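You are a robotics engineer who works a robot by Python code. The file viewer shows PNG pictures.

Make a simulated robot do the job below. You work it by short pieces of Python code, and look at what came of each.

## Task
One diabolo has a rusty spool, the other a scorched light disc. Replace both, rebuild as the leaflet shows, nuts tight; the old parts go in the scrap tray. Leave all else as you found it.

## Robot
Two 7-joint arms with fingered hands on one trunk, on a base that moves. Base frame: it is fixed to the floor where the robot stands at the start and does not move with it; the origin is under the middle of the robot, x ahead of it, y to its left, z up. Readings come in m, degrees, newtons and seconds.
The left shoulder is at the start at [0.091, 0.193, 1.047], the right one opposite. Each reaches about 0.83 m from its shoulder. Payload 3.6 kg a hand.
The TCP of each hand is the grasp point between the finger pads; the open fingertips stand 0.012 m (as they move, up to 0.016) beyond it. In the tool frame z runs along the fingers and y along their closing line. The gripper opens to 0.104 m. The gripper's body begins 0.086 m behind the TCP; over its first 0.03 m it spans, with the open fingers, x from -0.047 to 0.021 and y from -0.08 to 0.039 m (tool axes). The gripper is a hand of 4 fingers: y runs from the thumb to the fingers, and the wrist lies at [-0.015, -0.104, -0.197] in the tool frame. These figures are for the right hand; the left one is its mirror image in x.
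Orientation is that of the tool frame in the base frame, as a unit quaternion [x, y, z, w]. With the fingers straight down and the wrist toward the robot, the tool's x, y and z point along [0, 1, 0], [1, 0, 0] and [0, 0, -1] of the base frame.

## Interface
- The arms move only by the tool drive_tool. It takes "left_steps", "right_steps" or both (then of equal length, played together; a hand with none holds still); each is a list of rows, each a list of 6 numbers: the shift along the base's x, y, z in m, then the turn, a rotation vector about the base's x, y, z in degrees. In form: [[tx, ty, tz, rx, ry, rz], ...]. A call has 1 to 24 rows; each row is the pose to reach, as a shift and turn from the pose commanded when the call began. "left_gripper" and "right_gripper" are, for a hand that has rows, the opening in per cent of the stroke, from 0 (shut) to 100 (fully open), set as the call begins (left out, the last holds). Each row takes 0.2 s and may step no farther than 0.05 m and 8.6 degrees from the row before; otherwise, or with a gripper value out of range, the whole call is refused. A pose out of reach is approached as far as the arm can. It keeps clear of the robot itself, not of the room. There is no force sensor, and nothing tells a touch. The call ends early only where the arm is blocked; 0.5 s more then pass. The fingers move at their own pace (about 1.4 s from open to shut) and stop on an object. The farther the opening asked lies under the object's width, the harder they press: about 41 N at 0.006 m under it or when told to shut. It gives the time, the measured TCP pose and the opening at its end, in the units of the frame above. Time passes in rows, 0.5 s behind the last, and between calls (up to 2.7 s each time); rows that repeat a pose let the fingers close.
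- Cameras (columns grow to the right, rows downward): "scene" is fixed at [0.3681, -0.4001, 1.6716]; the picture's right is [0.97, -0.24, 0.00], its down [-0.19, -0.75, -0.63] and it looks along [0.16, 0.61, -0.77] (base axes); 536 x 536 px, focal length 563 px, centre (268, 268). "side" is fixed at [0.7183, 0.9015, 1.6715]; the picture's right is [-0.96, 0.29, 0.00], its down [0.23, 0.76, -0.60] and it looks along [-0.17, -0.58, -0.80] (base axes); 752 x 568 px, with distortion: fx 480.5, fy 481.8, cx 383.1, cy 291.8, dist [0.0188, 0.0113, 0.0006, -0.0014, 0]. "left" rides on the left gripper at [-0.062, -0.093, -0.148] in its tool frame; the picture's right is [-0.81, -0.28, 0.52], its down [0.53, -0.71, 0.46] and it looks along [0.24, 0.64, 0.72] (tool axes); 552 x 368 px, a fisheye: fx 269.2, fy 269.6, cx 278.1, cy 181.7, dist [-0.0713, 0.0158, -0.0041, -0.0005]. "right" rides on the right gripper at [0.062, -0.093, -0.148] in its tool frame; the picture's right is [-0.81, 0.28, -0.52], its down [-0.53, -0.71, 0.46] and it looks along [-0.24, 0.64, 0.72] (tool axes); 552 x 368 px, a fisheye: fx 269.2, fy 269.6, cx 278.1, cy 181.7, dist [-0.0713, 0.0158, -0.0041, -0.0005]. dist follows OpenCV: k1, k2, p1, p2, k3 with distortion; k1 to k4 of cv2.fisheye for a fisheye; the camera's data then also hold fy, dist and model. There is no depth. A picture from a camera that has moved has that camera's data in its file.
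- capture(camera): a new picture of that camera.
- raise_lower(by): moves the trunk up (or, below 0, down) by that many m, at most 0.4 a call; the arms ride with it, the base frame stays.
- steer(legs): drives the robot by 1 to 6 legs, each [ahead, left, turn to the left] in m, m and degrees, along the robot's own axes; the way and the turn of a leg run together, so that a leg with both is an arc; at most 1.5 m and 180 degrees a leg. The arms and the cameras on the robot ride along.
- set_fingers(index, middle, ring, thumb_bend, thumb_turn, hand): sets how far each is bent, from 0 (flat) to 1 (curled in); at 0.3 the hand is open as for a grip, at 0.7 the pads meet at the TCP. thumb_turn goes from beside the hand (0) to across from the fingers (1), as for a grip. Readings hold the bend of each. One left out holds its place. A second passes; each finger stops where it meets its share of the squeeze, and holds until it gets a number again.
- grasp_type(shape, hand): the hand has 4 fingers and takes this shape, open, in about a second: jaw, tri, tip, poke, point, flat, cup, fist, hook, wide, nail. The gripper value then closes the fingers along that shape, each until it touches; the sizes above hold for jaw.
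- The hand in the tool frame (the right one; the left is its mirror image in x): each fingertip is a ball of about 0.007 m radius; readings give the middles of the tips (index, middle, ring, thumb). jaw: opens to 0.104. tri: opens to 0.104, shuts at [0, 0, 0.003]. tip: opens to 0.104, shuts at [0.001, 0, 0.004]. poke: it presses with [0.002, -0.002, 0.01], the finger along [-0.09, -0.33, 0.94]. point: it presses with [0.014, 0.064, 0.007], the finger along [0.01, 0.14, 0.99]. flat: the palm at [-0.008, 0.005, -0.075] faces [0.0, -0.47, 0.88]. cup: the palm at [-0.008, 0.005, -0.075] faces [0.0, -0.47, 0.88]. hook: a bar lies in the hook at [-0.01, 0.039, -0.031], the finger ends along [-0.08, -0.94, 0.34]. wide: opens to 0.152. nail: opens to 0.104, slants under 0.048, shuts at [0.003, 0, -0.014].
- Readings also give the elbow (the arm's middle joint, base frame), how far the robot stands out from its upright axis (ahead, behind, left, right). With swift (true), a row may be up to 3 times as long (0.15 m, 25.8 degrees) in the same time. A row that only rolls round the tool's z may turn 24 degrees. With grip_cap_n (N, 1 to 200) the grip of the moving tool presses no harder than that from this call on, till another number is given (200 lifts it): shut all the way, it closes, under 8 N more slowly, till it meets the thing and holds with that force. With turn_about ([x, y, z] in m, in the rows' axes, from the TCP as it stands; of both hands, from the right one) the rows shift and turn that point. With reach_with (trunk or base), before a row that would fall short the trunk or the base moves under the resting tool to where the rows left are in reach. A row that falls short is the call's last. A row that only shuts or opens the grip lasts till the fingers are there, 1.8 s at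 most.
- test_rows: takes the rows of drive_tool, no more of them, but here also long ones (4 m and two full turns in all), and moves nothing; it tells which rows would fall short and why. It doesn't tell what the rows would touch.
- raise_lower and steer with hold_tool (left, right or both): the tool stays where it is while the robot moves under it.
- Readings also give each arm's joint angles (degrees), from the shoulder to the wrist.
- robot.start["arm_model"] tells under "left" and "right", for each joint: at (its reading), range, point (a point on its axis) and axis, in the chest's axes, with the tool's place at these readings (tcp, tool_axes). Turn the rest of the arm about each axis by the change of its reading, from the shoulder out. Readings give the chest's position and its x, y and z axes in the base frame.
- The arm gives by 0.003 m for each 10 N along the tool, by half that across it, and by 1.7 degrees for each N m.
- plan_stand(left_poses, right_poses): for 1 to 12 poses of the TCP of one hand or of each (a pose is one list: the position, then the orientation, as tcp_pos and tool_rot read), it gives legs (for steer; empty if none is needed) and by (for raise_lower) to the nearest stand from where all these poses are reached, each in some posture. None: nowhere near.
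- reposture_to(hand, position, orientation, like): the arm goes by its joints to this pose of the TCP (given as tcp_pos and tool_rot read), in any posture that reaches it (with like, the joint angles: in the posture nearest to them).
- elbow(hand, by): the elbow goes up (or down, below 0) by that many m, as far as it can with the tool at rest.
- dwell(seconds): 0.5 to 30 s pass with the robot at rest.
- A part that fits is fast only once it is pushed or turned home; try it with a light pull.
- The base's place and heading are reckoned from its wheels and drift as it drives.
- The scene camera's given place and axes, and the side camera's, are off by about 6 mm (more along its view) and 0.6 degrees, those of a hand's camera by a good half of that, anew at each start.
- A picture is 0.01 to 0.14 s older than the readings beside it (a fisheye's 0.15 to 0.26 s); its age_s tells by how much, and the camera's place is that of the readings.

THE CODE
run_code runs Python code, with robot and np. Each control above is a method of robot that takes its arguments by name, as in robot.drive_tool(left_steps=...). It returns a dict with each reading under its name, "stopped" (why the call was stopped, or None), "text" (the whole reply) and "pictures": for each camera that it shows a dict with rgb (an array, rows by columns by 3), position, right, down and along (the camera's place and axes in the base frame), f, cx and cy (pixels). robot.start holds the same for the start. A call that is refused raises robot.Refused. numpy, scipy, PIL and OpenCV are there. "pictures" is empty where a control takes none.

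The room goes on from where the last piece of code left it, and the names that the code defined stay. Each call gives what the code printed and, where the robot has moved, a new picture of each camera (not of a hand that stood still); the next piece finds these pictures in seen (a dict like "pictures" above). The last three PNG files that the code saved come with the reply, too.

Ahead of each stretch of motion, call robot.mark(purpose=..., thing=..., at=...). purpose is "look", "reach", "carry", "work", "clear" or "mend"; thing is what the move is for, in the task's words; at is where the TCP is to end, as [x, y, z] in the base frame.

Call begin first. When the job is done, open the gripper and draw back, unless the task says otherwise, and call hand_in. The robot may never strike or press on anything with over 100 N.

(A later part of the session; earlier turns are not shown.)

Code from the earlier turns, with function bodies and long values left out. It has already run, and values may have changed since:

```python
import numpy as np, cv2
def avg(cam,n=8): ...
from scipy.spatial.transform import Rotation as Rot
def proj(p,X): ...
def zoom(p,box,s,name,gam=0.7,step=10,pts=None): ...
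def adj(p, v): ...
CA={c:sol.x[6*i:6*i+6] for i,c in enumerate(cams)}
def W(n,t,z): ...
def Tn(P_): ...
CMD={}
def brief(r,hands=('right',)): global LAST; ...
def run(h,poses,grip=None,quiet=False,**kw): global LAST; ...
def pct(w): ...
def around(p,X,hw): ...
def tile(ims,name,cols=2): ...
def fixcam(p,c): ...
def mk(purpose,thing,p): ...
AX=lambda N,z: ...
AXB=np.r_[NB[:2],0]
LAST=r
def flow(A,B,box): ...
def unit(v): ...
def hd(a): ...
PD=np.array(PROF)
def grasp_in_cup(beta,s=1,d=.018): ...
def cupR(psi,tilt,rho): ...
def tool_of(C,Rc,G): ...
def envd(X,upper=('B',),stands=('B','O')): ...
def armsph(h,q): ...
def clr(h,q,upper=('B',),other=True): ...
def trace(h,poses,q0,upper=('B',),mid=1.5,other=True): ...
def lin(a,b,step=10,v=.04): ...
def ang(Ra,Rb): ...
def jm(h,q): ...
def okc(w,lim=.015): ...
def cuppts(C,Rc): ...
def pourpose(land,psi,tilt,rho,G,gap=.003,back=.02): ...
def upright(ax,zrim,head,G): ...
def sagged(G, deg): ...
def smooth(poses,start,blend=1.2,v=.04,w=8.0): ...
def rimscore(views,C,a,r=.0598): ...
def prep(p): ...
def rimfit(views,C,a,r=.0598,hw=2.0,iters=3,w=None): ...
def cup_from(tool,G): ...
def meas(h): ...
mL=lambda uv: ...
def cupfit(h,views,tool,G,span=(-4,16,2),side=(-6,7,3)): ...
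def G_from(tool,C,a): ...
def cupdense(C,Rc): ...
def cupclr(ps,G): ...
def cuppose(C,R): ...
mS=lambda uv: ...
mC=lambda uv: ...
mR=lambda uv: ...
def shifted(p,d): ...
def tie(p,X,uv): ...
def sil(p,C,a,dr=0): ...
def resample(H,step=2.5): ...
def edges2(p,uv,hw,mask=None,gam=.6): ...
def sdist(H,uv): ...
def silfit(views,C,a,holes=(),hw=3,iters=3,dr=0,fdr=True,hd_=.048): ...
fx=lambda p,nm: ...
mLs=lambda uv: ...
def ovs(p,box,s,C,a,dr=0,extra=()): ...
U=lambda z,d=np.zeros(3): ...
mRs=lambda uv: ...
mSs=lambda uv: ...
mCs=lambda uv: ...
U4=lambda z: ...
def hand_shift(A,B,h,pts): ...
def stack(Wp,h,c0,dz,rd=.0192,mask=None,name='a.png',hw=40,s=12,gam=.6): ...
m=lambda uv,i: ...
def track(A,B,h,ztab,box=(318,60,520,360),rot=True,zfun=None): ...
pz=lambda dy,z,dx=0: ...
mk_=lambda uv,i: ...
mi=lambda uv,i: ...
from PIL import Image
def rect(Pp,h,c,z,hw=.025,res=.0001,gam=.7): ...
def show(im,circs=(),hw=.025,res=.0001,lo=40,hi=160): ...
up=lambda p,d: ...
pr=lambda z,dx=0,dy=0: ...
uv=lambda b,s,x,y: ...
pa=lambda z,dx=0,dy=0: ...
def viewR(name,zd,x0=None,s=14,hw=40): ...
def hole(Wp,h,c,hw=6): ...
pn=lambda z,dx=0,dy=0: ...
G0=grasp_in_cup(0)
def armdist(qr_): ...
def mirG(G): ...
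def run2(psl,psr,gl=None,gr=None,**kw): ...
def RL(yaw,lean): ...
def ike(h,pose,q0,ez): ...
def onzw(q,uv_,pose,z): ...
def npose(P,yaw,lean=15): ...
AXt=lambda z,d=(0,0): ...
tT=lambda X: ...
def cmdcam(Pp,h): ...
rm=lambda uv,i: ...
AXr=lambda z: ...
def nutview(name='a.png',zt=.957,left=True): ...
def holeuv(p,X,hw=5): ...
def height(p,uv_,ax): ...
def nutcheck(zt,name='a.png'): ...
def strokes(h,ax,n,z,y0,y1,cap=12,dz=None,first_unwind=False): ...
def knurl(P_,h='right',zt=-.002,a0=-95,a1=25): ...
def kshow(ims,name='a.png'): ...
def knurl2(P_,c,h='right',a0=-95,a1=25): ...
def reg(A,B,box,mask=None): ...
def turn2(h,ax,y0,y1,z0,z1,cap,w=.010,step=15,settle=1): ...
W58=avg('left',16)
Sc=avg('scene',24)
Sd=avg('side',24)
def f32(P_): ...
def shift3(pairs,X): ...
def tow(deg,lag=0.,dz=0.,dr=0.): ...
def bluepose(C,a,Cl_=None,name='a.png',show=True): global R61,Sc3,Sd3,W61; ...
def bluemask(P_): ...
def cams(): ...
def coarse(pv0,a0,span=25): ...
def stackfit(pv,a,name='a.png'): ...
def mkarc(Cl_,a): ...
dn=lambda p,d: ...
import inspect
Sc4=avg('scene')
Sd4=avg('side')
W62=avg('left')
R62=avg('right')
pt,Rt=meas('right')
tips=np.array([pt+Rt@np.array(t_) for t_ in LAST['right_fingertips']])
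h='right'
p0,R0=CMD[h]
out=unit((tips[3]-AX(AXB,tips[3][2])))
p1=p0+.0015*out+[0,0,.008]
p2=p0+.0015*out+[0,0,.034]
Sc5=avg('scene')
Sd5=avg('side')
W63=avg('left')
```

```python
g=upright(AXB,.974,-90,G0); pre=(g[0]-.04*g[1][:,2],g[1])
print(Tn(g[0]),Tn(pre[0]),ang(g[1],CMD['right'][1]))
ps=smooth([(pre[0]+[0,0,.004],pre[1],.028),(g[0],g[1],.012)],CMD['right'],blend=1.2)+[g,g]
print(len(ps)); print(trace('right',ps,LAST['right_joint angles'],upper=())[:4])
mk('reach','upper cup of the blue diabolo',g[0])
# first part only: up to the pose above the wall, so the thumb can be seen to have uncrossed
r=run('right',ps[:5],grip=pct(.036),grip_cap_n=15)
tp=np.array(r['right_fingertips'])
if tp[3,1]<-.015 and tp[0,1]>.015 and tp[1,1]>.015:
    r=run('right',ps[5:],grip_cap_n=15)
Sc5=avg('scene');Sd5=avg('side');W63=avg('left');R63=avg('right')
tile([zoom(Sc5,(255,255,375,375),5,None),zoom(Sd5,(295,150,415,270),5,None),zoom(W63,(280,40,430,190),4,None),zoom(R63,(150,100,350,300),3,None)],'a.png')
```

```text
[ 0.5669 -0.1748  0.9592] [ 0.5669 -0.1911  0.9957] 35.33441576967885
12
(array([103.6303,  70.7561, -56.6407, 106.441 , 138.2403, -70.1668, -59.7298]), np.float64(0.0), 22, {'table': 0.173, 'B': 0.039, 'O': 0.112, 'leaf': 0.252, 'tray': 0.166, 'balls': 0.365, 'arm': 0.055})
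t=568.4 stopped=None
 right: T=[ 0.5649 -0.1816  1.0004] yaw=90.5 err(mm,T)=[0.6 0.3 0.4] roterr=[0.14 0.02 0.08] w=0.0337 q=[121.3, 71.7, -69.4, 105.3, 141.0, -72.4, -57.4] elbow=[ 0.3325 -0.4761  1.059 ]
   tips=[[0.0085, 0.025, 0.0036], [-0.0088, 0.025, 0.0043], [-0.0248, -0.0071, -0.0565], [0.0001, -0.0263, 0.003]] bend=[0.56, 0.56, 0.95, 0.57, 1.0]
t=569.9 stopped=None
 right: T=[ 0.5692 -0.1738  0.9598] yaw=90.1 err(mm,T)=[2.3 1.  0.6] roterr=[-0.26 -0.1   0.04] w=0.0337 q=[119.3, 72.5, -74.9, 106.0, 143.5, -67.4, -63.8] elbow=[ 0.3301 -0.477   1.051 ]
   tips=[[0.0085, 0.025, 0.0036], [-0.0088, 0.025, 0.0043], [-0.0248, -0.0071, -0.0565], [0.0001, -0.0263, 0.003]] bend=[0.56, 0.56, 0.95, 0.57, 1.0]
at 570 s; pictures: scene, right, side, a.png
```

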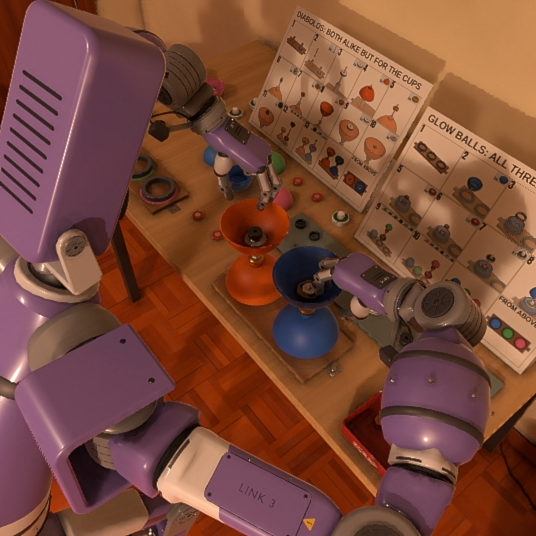

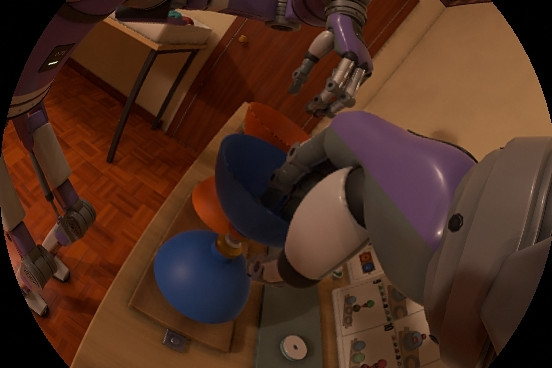

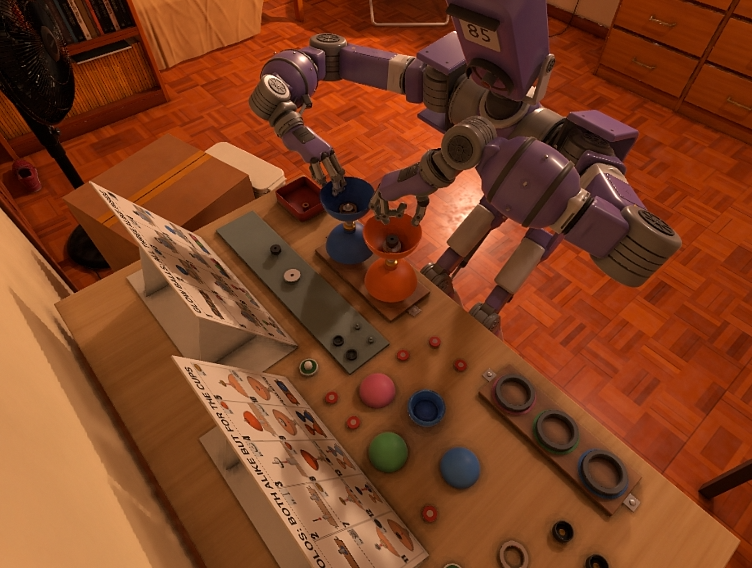

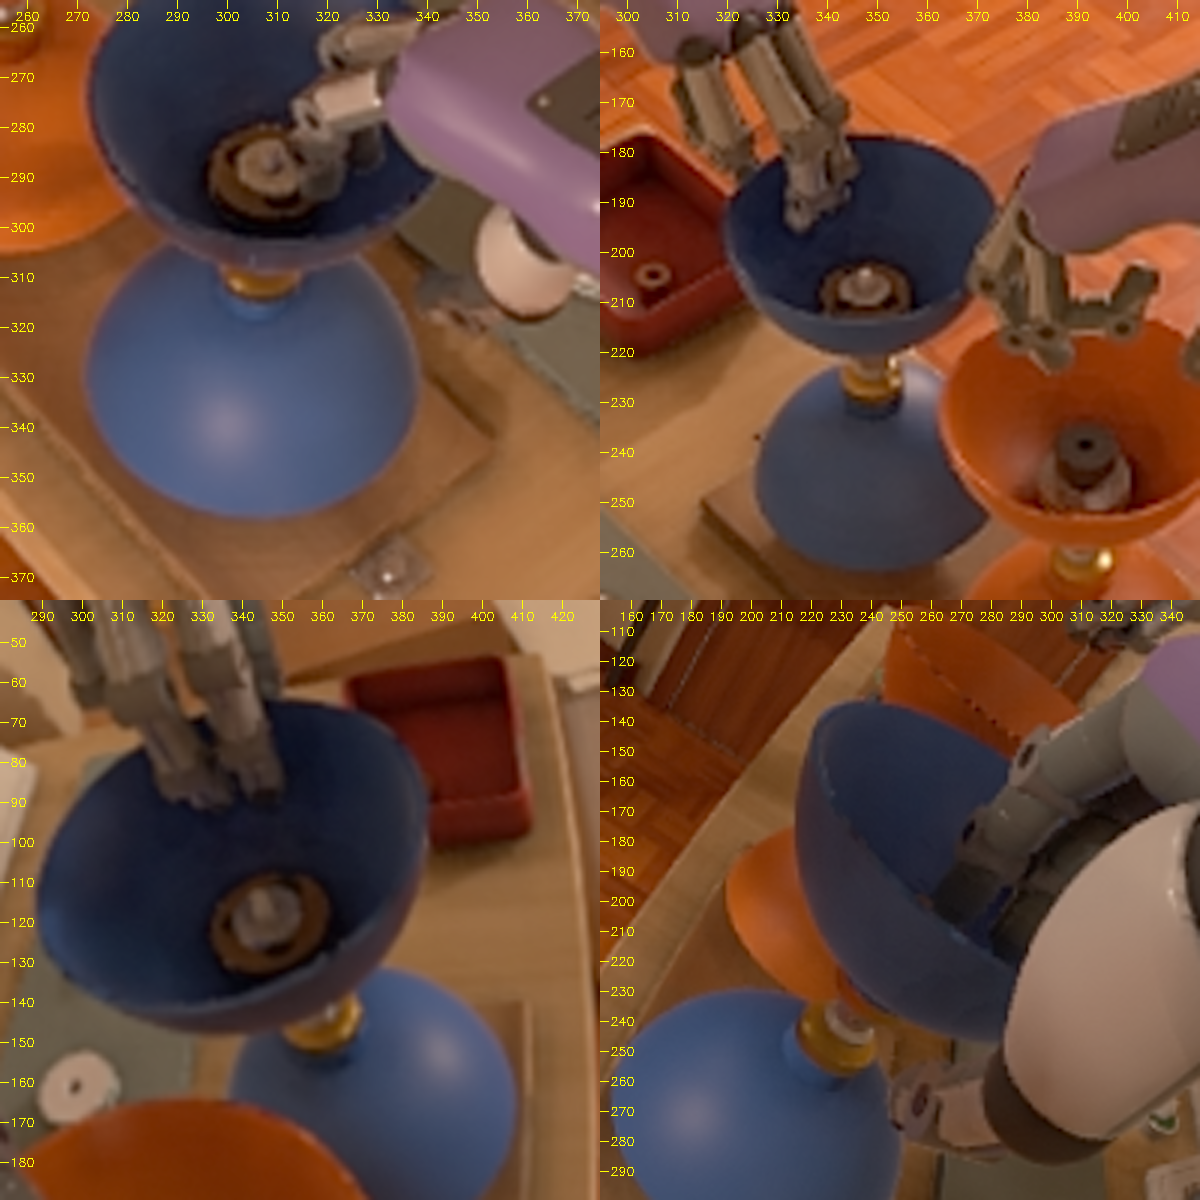

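```python
mk('reach','upper cup of the blue diabolo',g[0])
r=run('right',[g],grip=0,grip_cap_n=12)
Sc6=avg('scene');Sd6=avg('side');W64=avg('left');R64=avg('right')
r=robot.capture(camera='right'); print(r.keys())
print(flow(Sc5,Sc6,(268,255,300,305)),flow(Sd5,Sd6,(338,200,360,215)),flow(W63,W64,(330,105,366,135)),flow(W63,W64,(348,135,372,158)))
tile([zoom(Sc6,(255,255,375,375),5,None),zoom(Sd6,(295,150,415,270),5,None),zoom(W64,(280,40,430,190),4,None),zoom(R64,(150,100,350,300),3,None)],'a.png')
```

```text
t=571.8 stopped=None
 right: T=[ 0.5679 -0.1759  0.9611] yaw=90.0 err(mm,T)=[ 1.  -1.   1.9] roterr=[-0.22  0.12  0.09] w=0.0 q=[119.1, 72.5, -74.8, 106.0, 143.5, -67.3, -63.9] elbow=[ 0.3301 -0.477   1.051 ]
   tips=[[0.008, 0.0062, 0.0032], [-0.0092, 0.0045, 0.0044], [-0.025, -0.0066, -0.0597], [-0.0002, -0.0079, 0.0034]] bend=[0.7, 0.7, 0.98, 0.7, 1.0]
dict_keys(['stopped', 'text', 'taken', 'pictures'])
[ 2.84 -1.03] [-1.07  0.25] [-1.95 -0.99] [-1.06 -0.93]
at 572 s; pictures: scene, right, side, a.png
```

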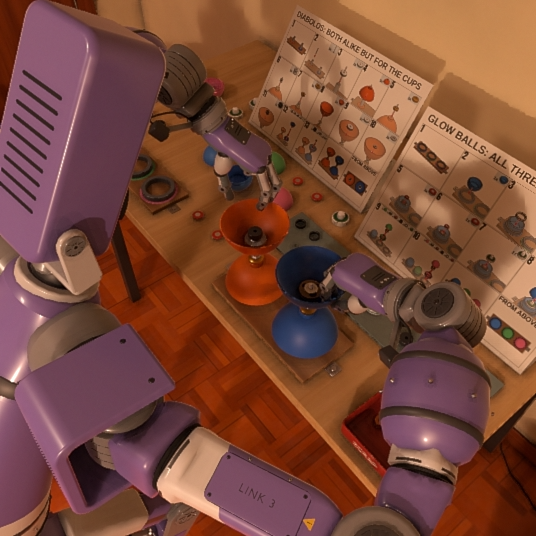

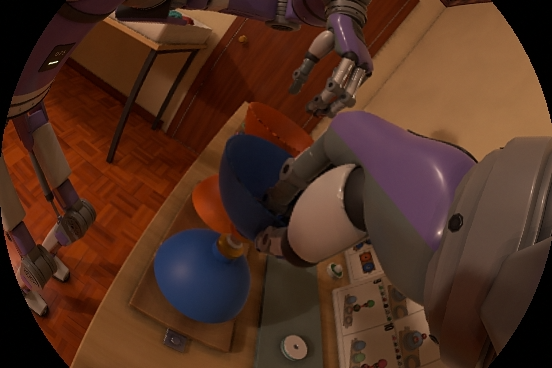

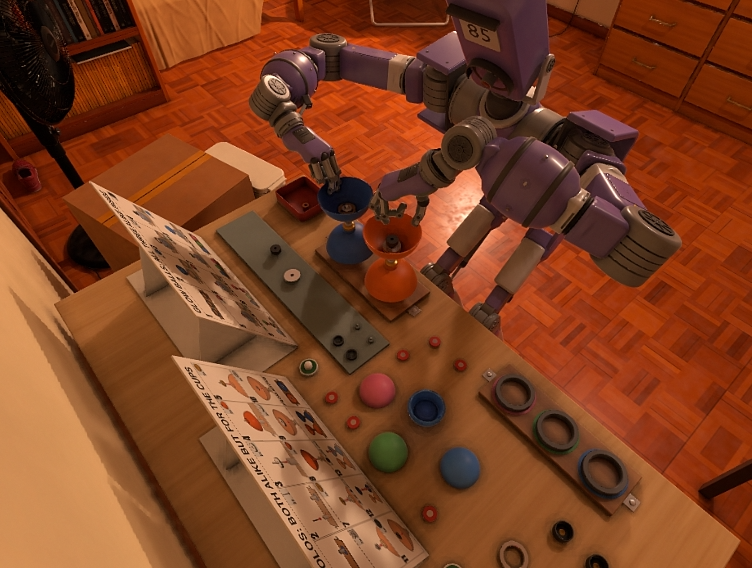

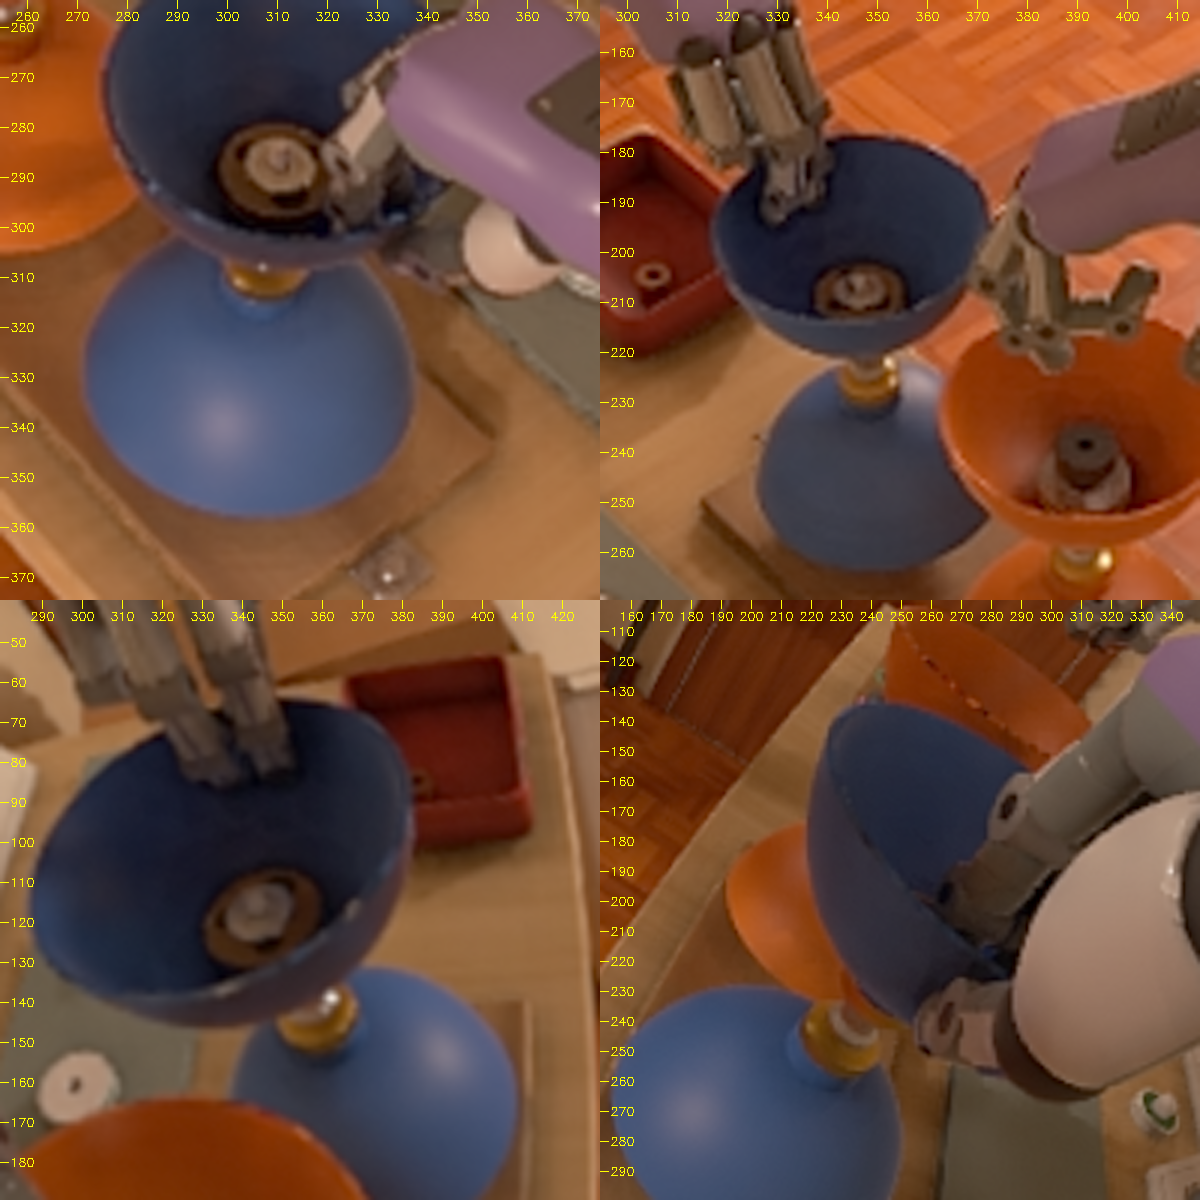

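```python
def cupfit(pics,C,a,iters=2,name='a.png',hw=3):
    pS,pD,pL,pR=fixcam(pics[0],'scene'),fixcam(pics[1],'side'),shifted(adj(pics[2],CA['left']),W(.0025,-.0003,0)),adj(pics[3],CA['right'])
    P=[pS,pD,pL,pR]; Ms=[bluemask(p) for p in P]
    def mk_(p,m,C_,a_):
        cen=proj(p,C_-.025*a_)[0]
        def f(uv):
            if not(3<uv[0]<m.shape[1]-4 and 3<uv[1]<m.shape[0]-4): return False
            d=unit(uv-cen); i=np.round(uv-3.5*d).astype(int); o=np.round(uv+4.5*d).astype(int)
            if not(0<=o[0]<m.shape[1] and 0<=o[1]<m.shape[0] and 0<=i[0]<m.shape[1] and 0<=i[1]<m.shape[0]): return False
            return bool(m[i[1],i[0]]) and not bool(m[o[1],o[0]])
        return f
    for k in range(iters):
        V=[(p,mk_(p,m,C,a)) for p,m in zip(P,Ms)]
        V=[v for v in V if sum(v[1](u) for u in resample(sil(v[0],C,a)))>6]
        C,a,dr,hd_,e,D=silfit(V,C,a,hw=hw,iters=2,fdr=False)
    print(Tn(C),Tn(a),'tilt',np.degrees(np.arccos(a[2])).round(1),e,[len(d[1]) for d in D])
    if name: tile([ovs(pS,around(pS,C-.02*a,65),4,C,a),ovs(pD,around(pD,C-.02*a,65),4,C,a),ovs(pL,around(pL,C-.02*a,65),4,C,a),ovs(pR,around(pR,C-.02*a,87),3,C,a)],name)
    return C,a
Z=np.array([0,0,1.])
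Cb0,ab0=cupfit((Sc5,Sd5,W63,R63),AX(AXB,.974),Z,name=None)
Cb1,ab1=cupfit((Sc6,Sd6,W64,R64),AX(AXB,.974)+W(.003,-.002,0),Z)
print(Tn(Cb1-Cb0)*1000)
```

```text
[ 0.5674 -0.1202  0.9729] [-0.0102 -0.0011  0.9999] tilt 0.6 0.19 [49, 41, 66, 48]
[ 0.5714 -0.1227  0.9742] [ 0.0457 -0.0323  0.9984] tilt 3.2 0.33 [54, 42, 62, 33]
[ 3.9894 -2.5634  1.3277]
at 572 s; pictures: a.png
```

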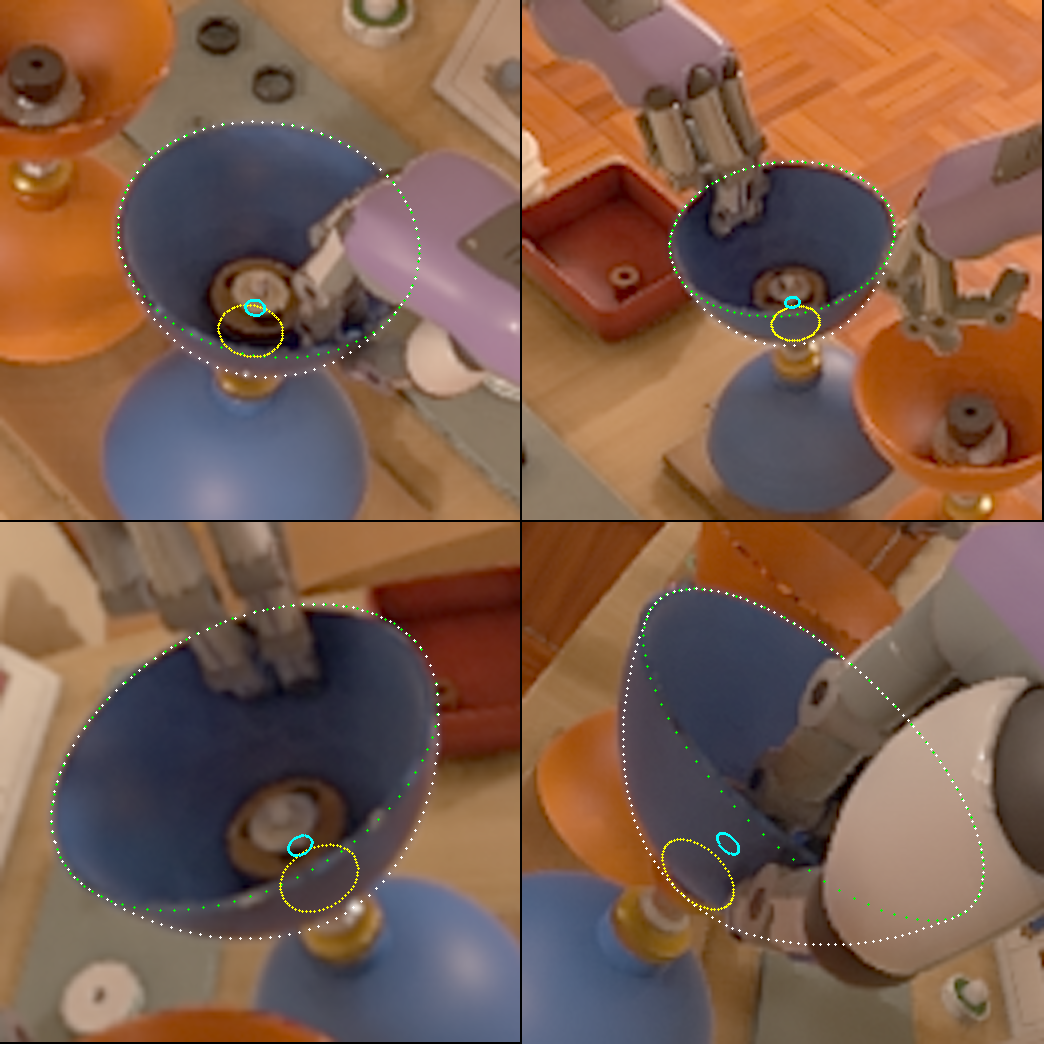

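```python
bias=Cb0-AX(AXB,.974); Cc=Cb1-bias; ac=unit(ab1-(ab0-Z)*.5)
GB=G_from(CMD['right'],Cc,ac); print(GB)
Rc=cup_from(CMD['right'],GB)[1]; head=np.degrees(np.arctan2(*Tn(Rc[:,0])[[1,0]])); print('head',head)
for s in (5,-5): print(s,sagged(GB,s)[1][:,2])
sg=5 if abs(sagged(GB,5)[1][0,2])>abs(GB[1][0,2]) else -5
t1=upright(AXB,.978,head,sagged(GB,sg*.5)); t2=upright(AXB,.988,head,sagged(GB,sg*.8))
for t_ in (t1,t2): print(Tn(t_[0]-CMD['right'][0])*1000,Tn(Rot.from_matrix(t_[1]@CMD['right'][1].T).as_rotvec(degrees=True)))
```

```text
(array([ 0.0519, -0.0001, -0.0147]), array([[ 0.0608, -0.9232, -0.3795],
       [-0.9969, -0.0755,  0.024 ],
       [-0.0508,  0.3768, -0.9249]]))
head -93.48910731999196
5 [-0.2976  0.0305 -0.9542]
-5 [-0.4585  0.0173 -0.8885]
[-3.2422  1.9362  4.0691] [ 0.6776 -2.9123  0.0203]
[-3.2402  1.8534 14.0298] [ 2.1773 -2.9119  0.0584]
at 572 s; pictures: none, as the robot has not moved
```

```python
mk('work','upper cup of the blue diabolo',t2[0])
r=run('right',smooth([(t1[0],t1[1],.003),(t2[0],t2[1],.005)],CMD['right'],blend=1)+[t2],grip_cap_n=12)
Sc7=avg('scene');Sd7=avg('side');W65=avg('left');R65=avg('right')
print('lower cup',flow(Sc5,Sc7,(268,320,340,362)),flow(Sd5,Sd7,(322,235,362,268)),flow(W63,W65,(345,170,412,205)))
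Cb2,ab2=cupfit((Sc7,Sd7,W65,R65),AX(AXB,.987),Z,name=None)
tile([zoom(Sc7,(255,245,375,365),5,None),zoom(Sd7,(295,150,415,270),5,None),zoom(W65,(280,40,430,190),4,None),zoom(R65,(150,120,350,320),3,None)],'a.png')
```

```text
t=573.5 stopped=None
 right: T=[ 0.5635 -0.1755  0.9733] yaw=91.4 err(mm,T)=[-0.2 -2.5  0.1] roterr=[-0.17 -0.08 -0.03] w=0.0 q=[118.5, 74.7, -72.9, 108.1, 145.5, -65.7, -66.1] elbow=[ 0.3203 -0.4836  1.0489]
   tips=[[0.0089, 0.0049, 0.0024], [-0.0078, 0.0034, 0.0034], [-0.0246, -0.0052, -0.0665], [0.0016, -0.005, 0.0023]] bend=[0.71, 0.71, 1.0, 0.71, 1.0]
lower cup [ 0.   -1.14] [-0.09 -1.98] [-0.85 -1.99]
[ 0.5663 -0.1209  0.9819] [-0.015   0.0681  0.9976] tilt 4.0 0.23 [46, 48, 68, 34]
at 574 s; pictures: scene, right, side, a.png
```

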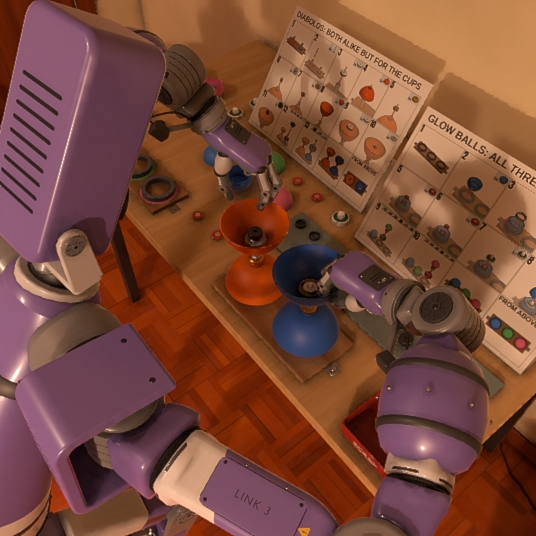

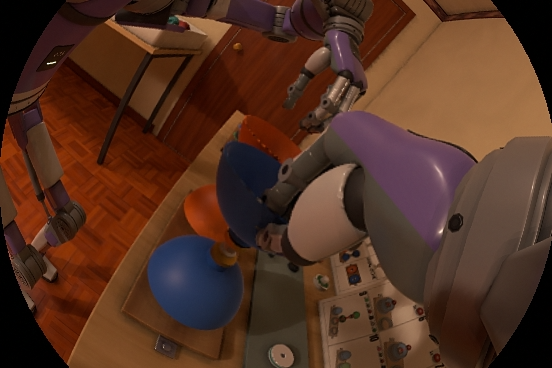

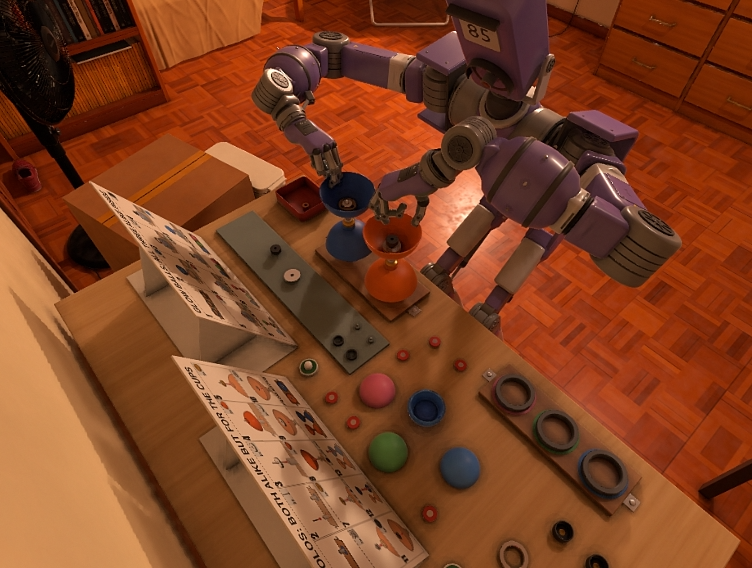

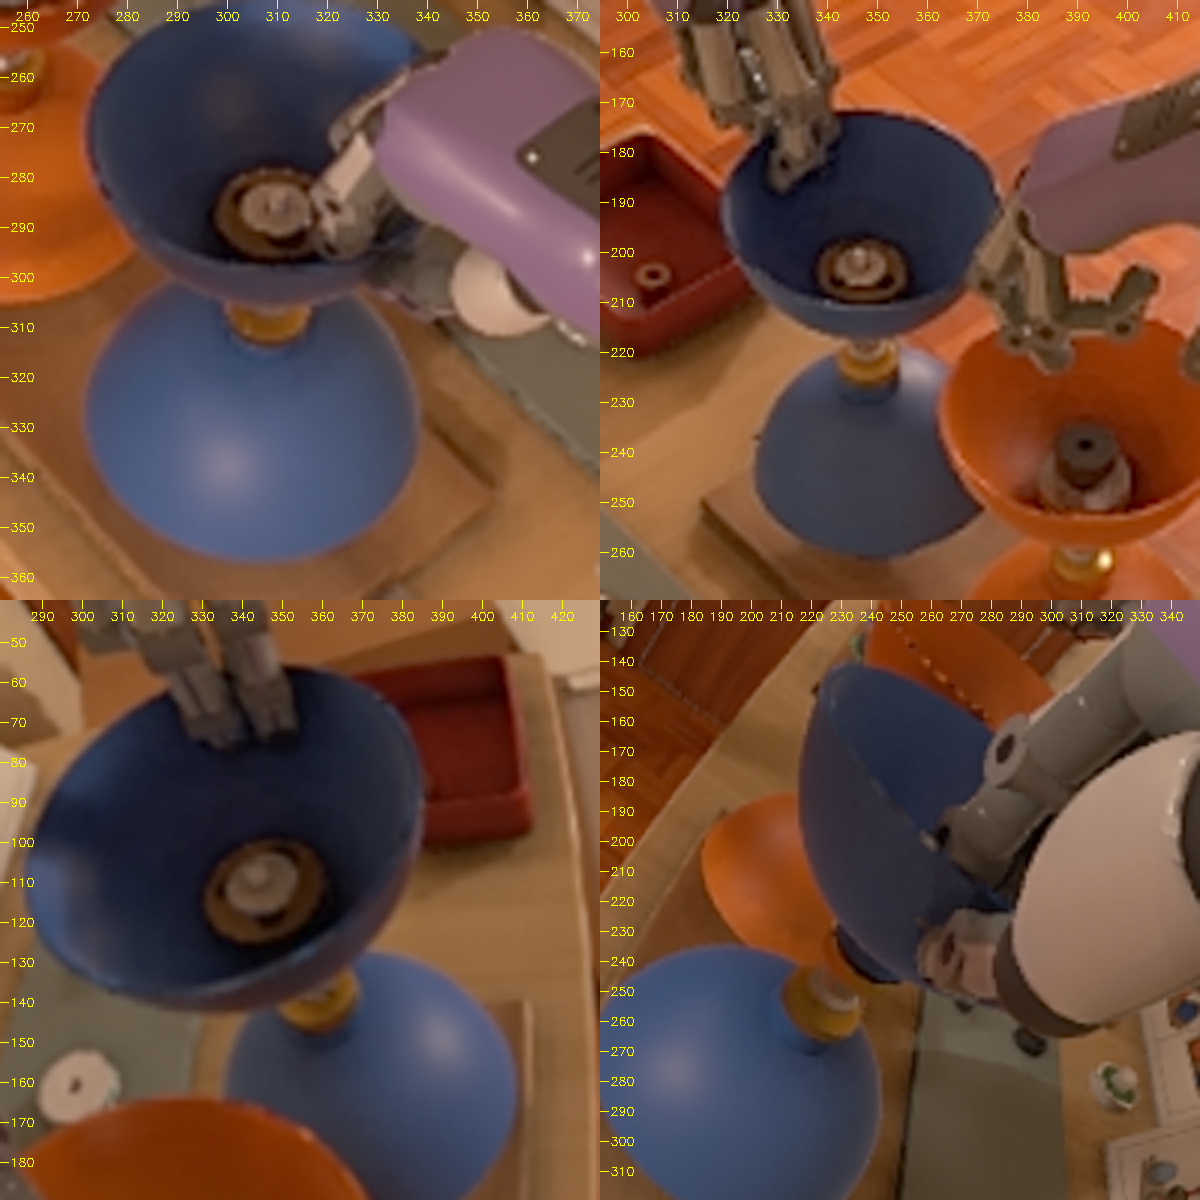

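```python
Cl0,al0=cupfit((Sc5,Sd5,W63,R63),AX(AXB,.815),-Z,name='b.png')
Cl2,al2=cupfit((Sc7,Sd7,W65,R65),AX(AXB,.821),-Z,name='a.png')
print('lower shift',Tn(Cl2-Cl0)*1000,'upper shift',Tn(Cb2-Cb0)*1000)
P7=[fixcam(Sc7,'scene'),fixcam(Sd7,'side'),shifted(adj(W65,CA['left']),W(.0025,-.0003,0))]
print('spool',shift3([(Sc5,Sc7,P7[0],6),(Sd5,Sd7,P7[1],6),(W63,W65,P7[2],9)],AX(AXB,.893)))
print('washer',shift3([(Sc5,Sc7,P7[0],6),(Sd5,Sd7,P7[1],6),(W63,W65,P7[2],9)],AX(AXB,.937)))
tile([zoom(W63,(322,92,372,142),10,None),zoom(W65,(322,92,372,142),10,None),zoom(R63,(205,210,265,270),8,None),zoom(R65,(200,215,260,275),8,None)],'c.png')
```

```text
[ 0.5675 -0.122   0.8155] [ 0.0071  0.041  -0.9991] tilt 177.6 0.37 [64, 32, 50, 96]
[ 0.5663 -0.123   0.823 ] [ 0.0012  0.093  -0.9957] tilt 174.7 0.32 [72, 29, 52, 99]
lower shift [-1.1884 -1.0606  7.5369] upper shift [-1.0608 -0.6817  9.0445]
[ 3.14 -3.88] [-0.92 -3.61] [-0.84 -5.7 ] spool (array([ 0.7704, -2.4211, 10.3077]), [array([-1.5,  1. ]), array([-0.3, -0.1]), array([-1.9, -0.3])])
[ 1.11 -1.89] [-0.84 -4.13] [-1.33 -7.99] washer (array([-1.3035, -3.5757,  9.605 ]), [array([0.1, 0.1]), array([ 0. , -0.3]), array([-0.2,  0.5])])
at 574 s; pictures: b.png, a.png, c.png
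```

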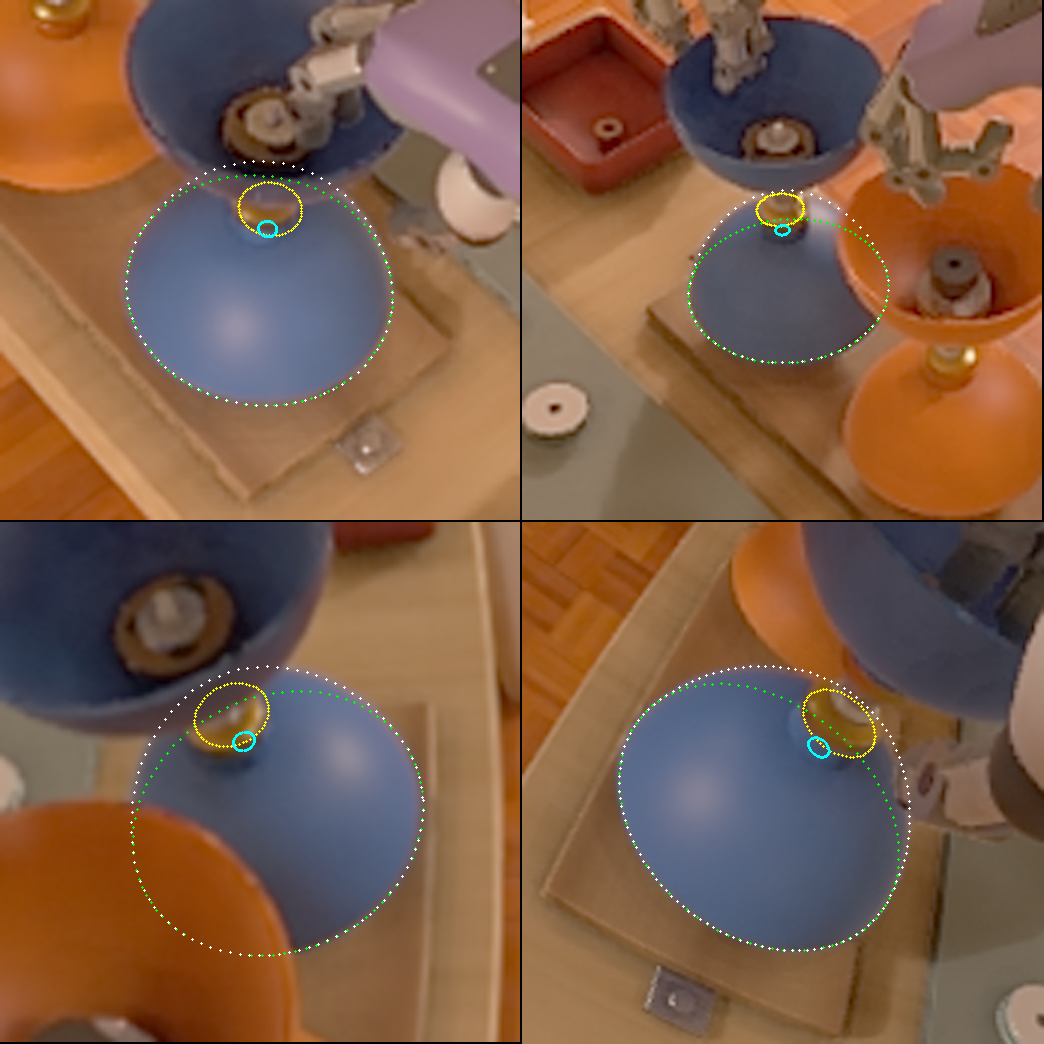

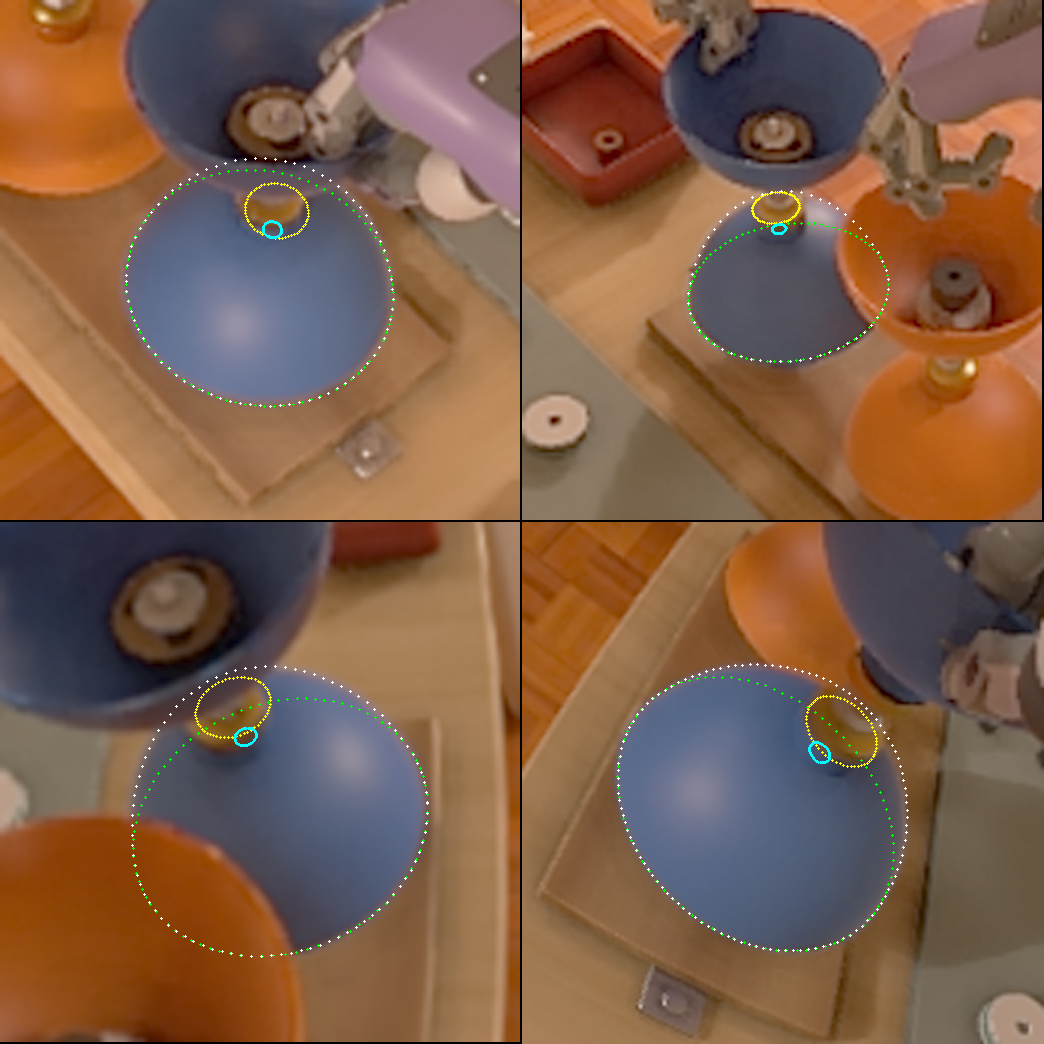

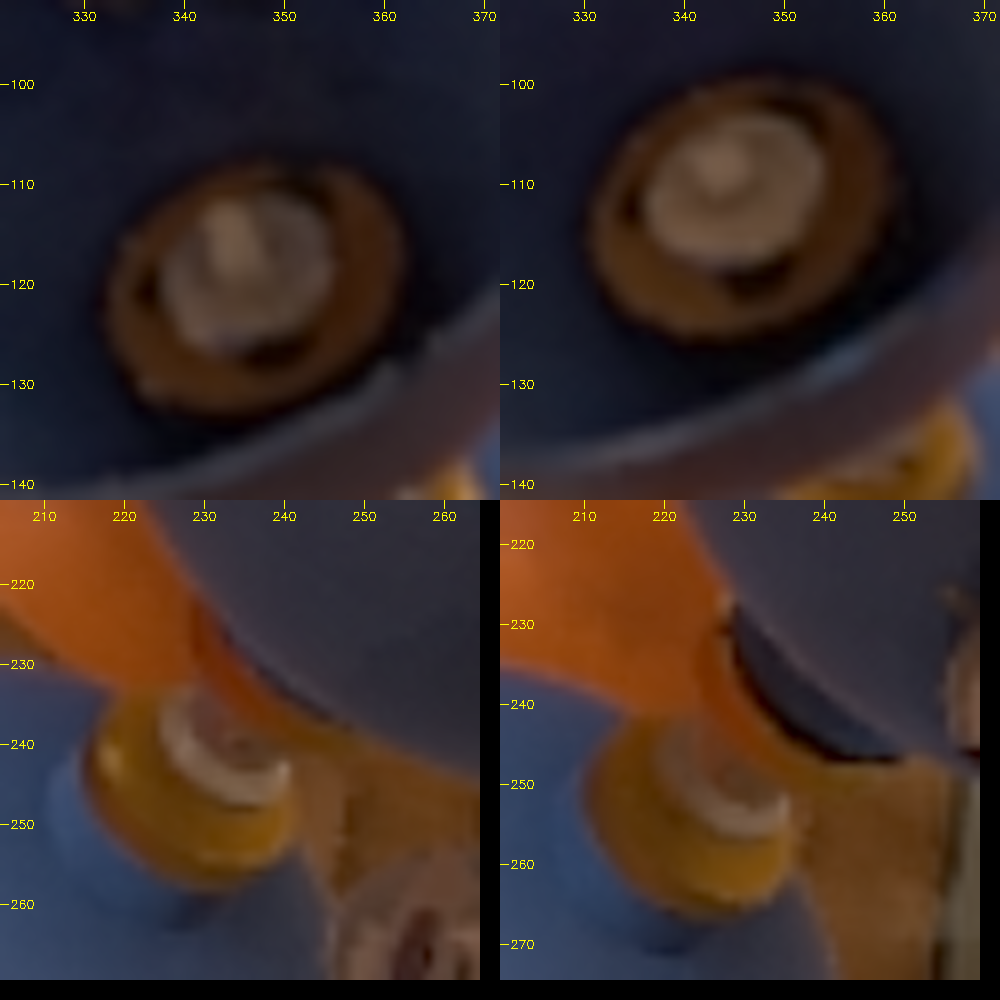

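```python
Cc=Cb2-bias; ac=unit(ab2-(ab0-Z)*.5)
GB2=G_from(CMD['right'],Cc,ac); print(GB2)
Rc=cup_from(CMD['right'],GB2)[1]; head=np.degrees(np.arctan2(*Tn(Rc[:,0])[[1,0]])); print('head',head)
t3=upright(AXB,.9745,head,GB2)
print(Tn(t3[0]-CMD['right'][0])*1000,Tn(Rot.from_matrix(t3[1]@CMD['right'][1].T).as_rotvec(degrees=True)))
mk('mend','blue diabolo',t3[0])
r=run('right',smooth([(t3[0],t3[1],.004,2)],CMD['right'],blend=.8)+[t3],grip_cap_n=12)
Sc8=avg('scene');Sd8=avg('side');W66=avg('left');R66=avg('right')
print('lower cup',flow(Sc5,Sc8,(268,320,340,362)),flow(Sd5,Sd8,(322,235,362,268)),flow(W63,W66,(345,170,412,205)))
Cb3,ab3=cupfit((Sc8,Sd8,W66,R66),AX(AXB,.975),Z,name=None)
print('spool',shift3([(Sc5,Sc8,P7[0],6),(Sd5,Sd8,P7[1],6),(W63,W66,P7[2],9)],AX(AXB,.893)))
print('washer',shift3([(Sc5,Sc8,P7[0],6),(Sd5,Sd8,P7[1],6),(W63,W66,P7[2],9)],AX(AXB,.937)))
tile([zoom(Sc8,(255,245,375,365),5,None),zoom(Sd8,(295,150,415,270),5,None),zoom(W66,(280,40,430,190),4,None),zoom(R66,(150,120,350,320),3,None)],'a.png')
```

```text
(array([ 0.0506, -0.0001, -0.0133]), array([[ 0.0412, -0.8635, -0.5026],
       [-0.9983, -0.0561,  0.0146],
       [-0.0408,  0.5012, -0.8644]]))
head -92.56309940576946
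[  0.9242   1.477  -12.0264] [ 3.9358  0.5655 -0.0253]
t=574.9 stopped=None
 right: T=[ 0.564  -0.1749  0.9636] yaw=91.1 err(mm,T)=[-0.6 -3.4  2.4] roterr=[-0.13 -0.03 -0.04] w=0.0 q=[114.8, 75.4, -72.9, 107.3, 149.5, -64.0, -71.1] elbow=[ 0.3112 -0.4844  1.0426]
   tips=[[0.0105, 0.0078, 0.0047], [-0.0078, 0.0034, 0.0034], [-0.0246, -0.0052, -0.0665], [0.0035, -0.0017, 0.0007]] bend=[0.69, 0.71, 1.0, 0.73, 1.0]
lower cup [-0.9   0.08] [0.14 0.1 ] [0.09 0.14]
[ 0.578  -0.1201  0.9745] [ 0.1074 -0.0815  0.9909] tilt 7.7 0.21 [46, 44, 34, 30]
[ 2.  -4.8] [-0.79  1.17] [-4.8  -1.85] spool (array([5.6575, 2.6761, 4.9621]), [array([-0.4,  0.4]), array([-0.5, -0.9]), array([-0.5,  1.7])])
[ 1.13 -4.59] [-0.91  2.08] [-5.65  3.91] washer (array([6.677 , 5.3888, 1.2295]), [array([-0.2,  0.1]), array([0.1, 0.2]), array([-0.3, -0.5])])
at 575 s; pictures: scene, right, side, a.png
```

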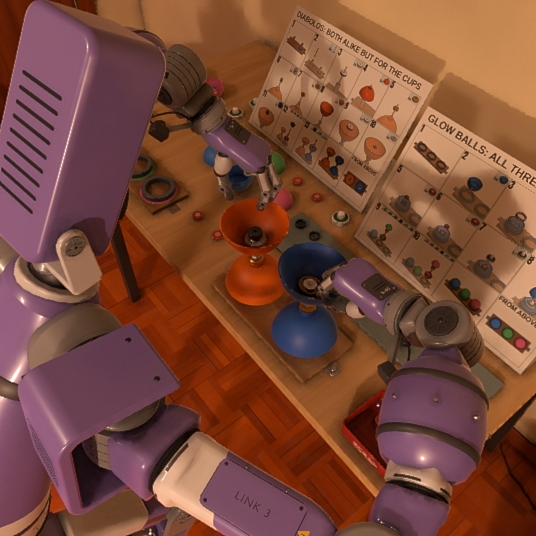

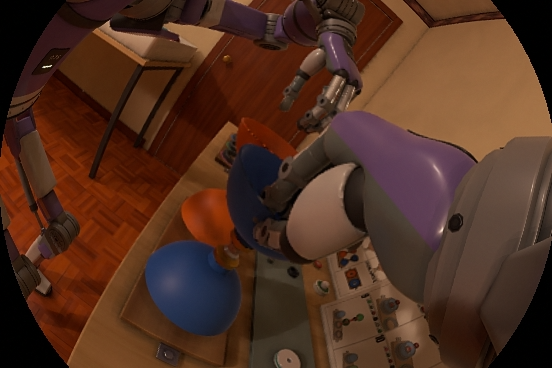

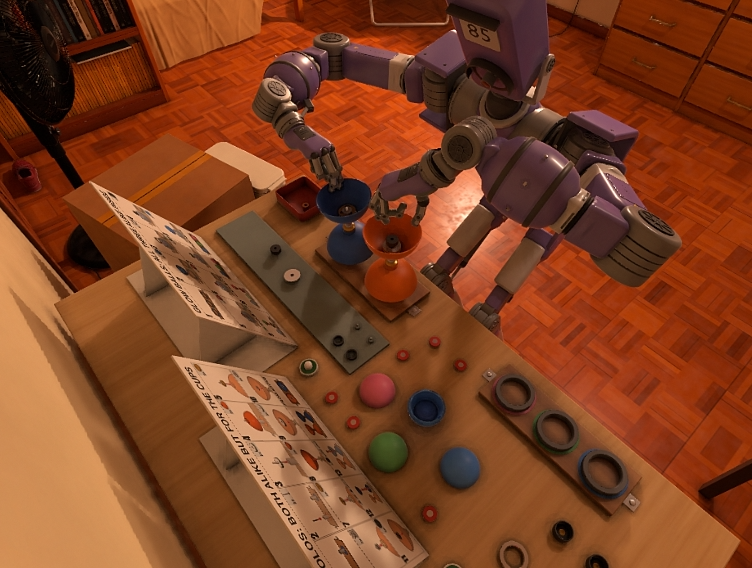

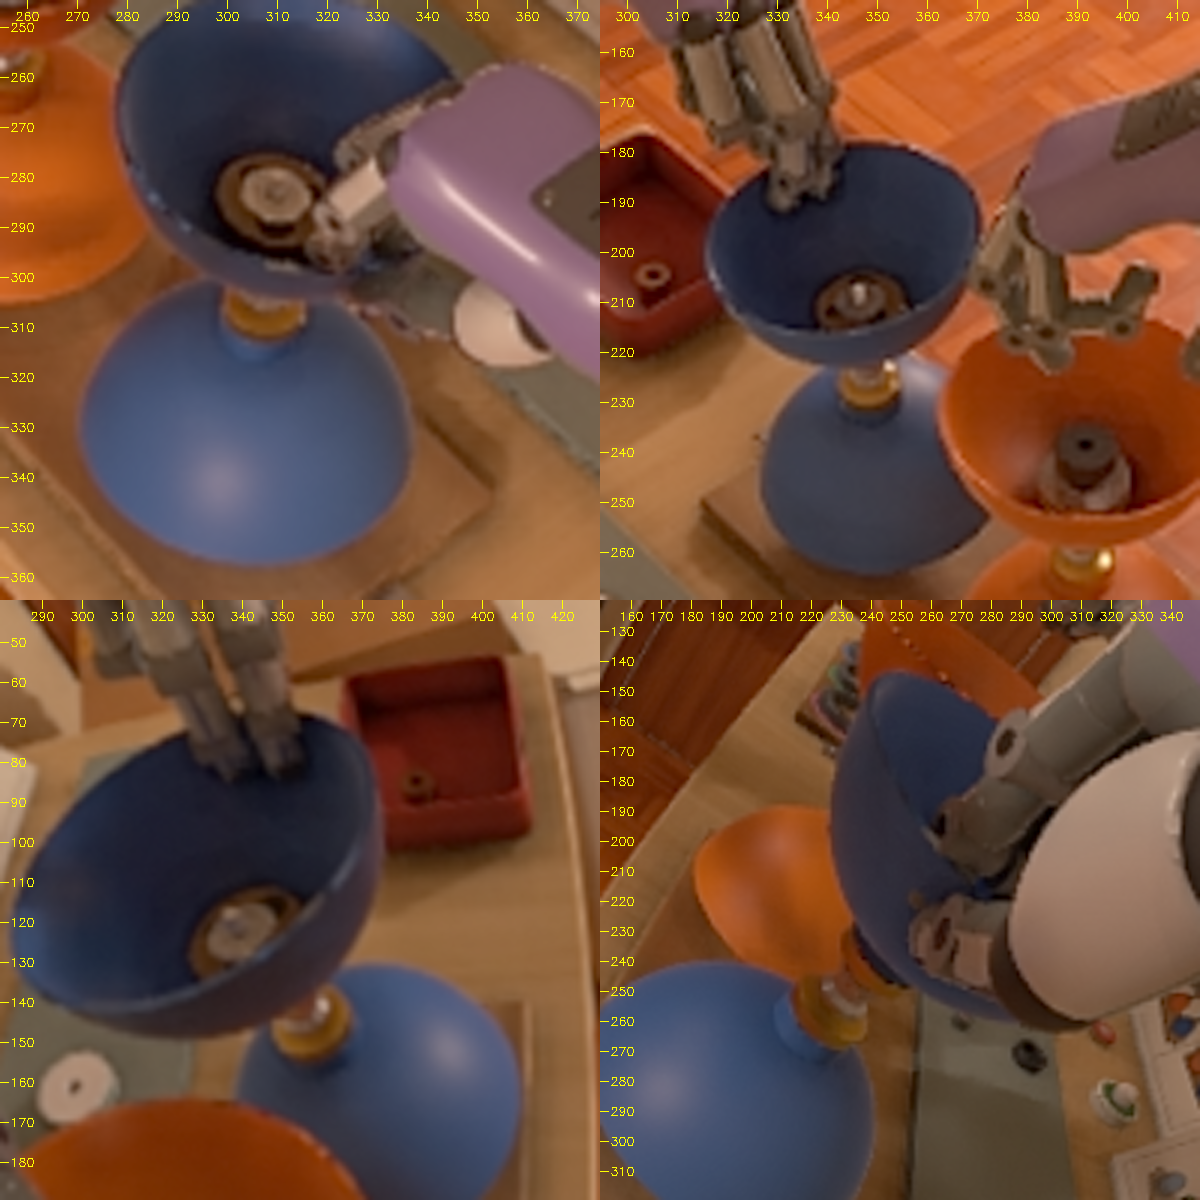

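```python
tile([zoom(p,(240,180,310,260),6,None,gam=.55) for p in (R64,R65,R66)]+[zoom(p,(312,55,372,100),7,None,gam=.5) for p in (W64,W65,W66)]+[zoom(p,(300,270,355,320),7,None,gam=.55) for p in (Sc6,Sc7,Sc8)],'a.png',cols=3)
print(PD)
```

```text
[[0.     0.06  ]
 [0.01   0.057 ]
 [0.02   0.053 ]
 [0.03   0.0475]
 [0.04   0.0405]
 [0.05   0.031 ]
 [0.056  0.02  ]
 [0.058  0.0135]
 [0.064  0.0135]]
at 575 s; pictures: a.png
```

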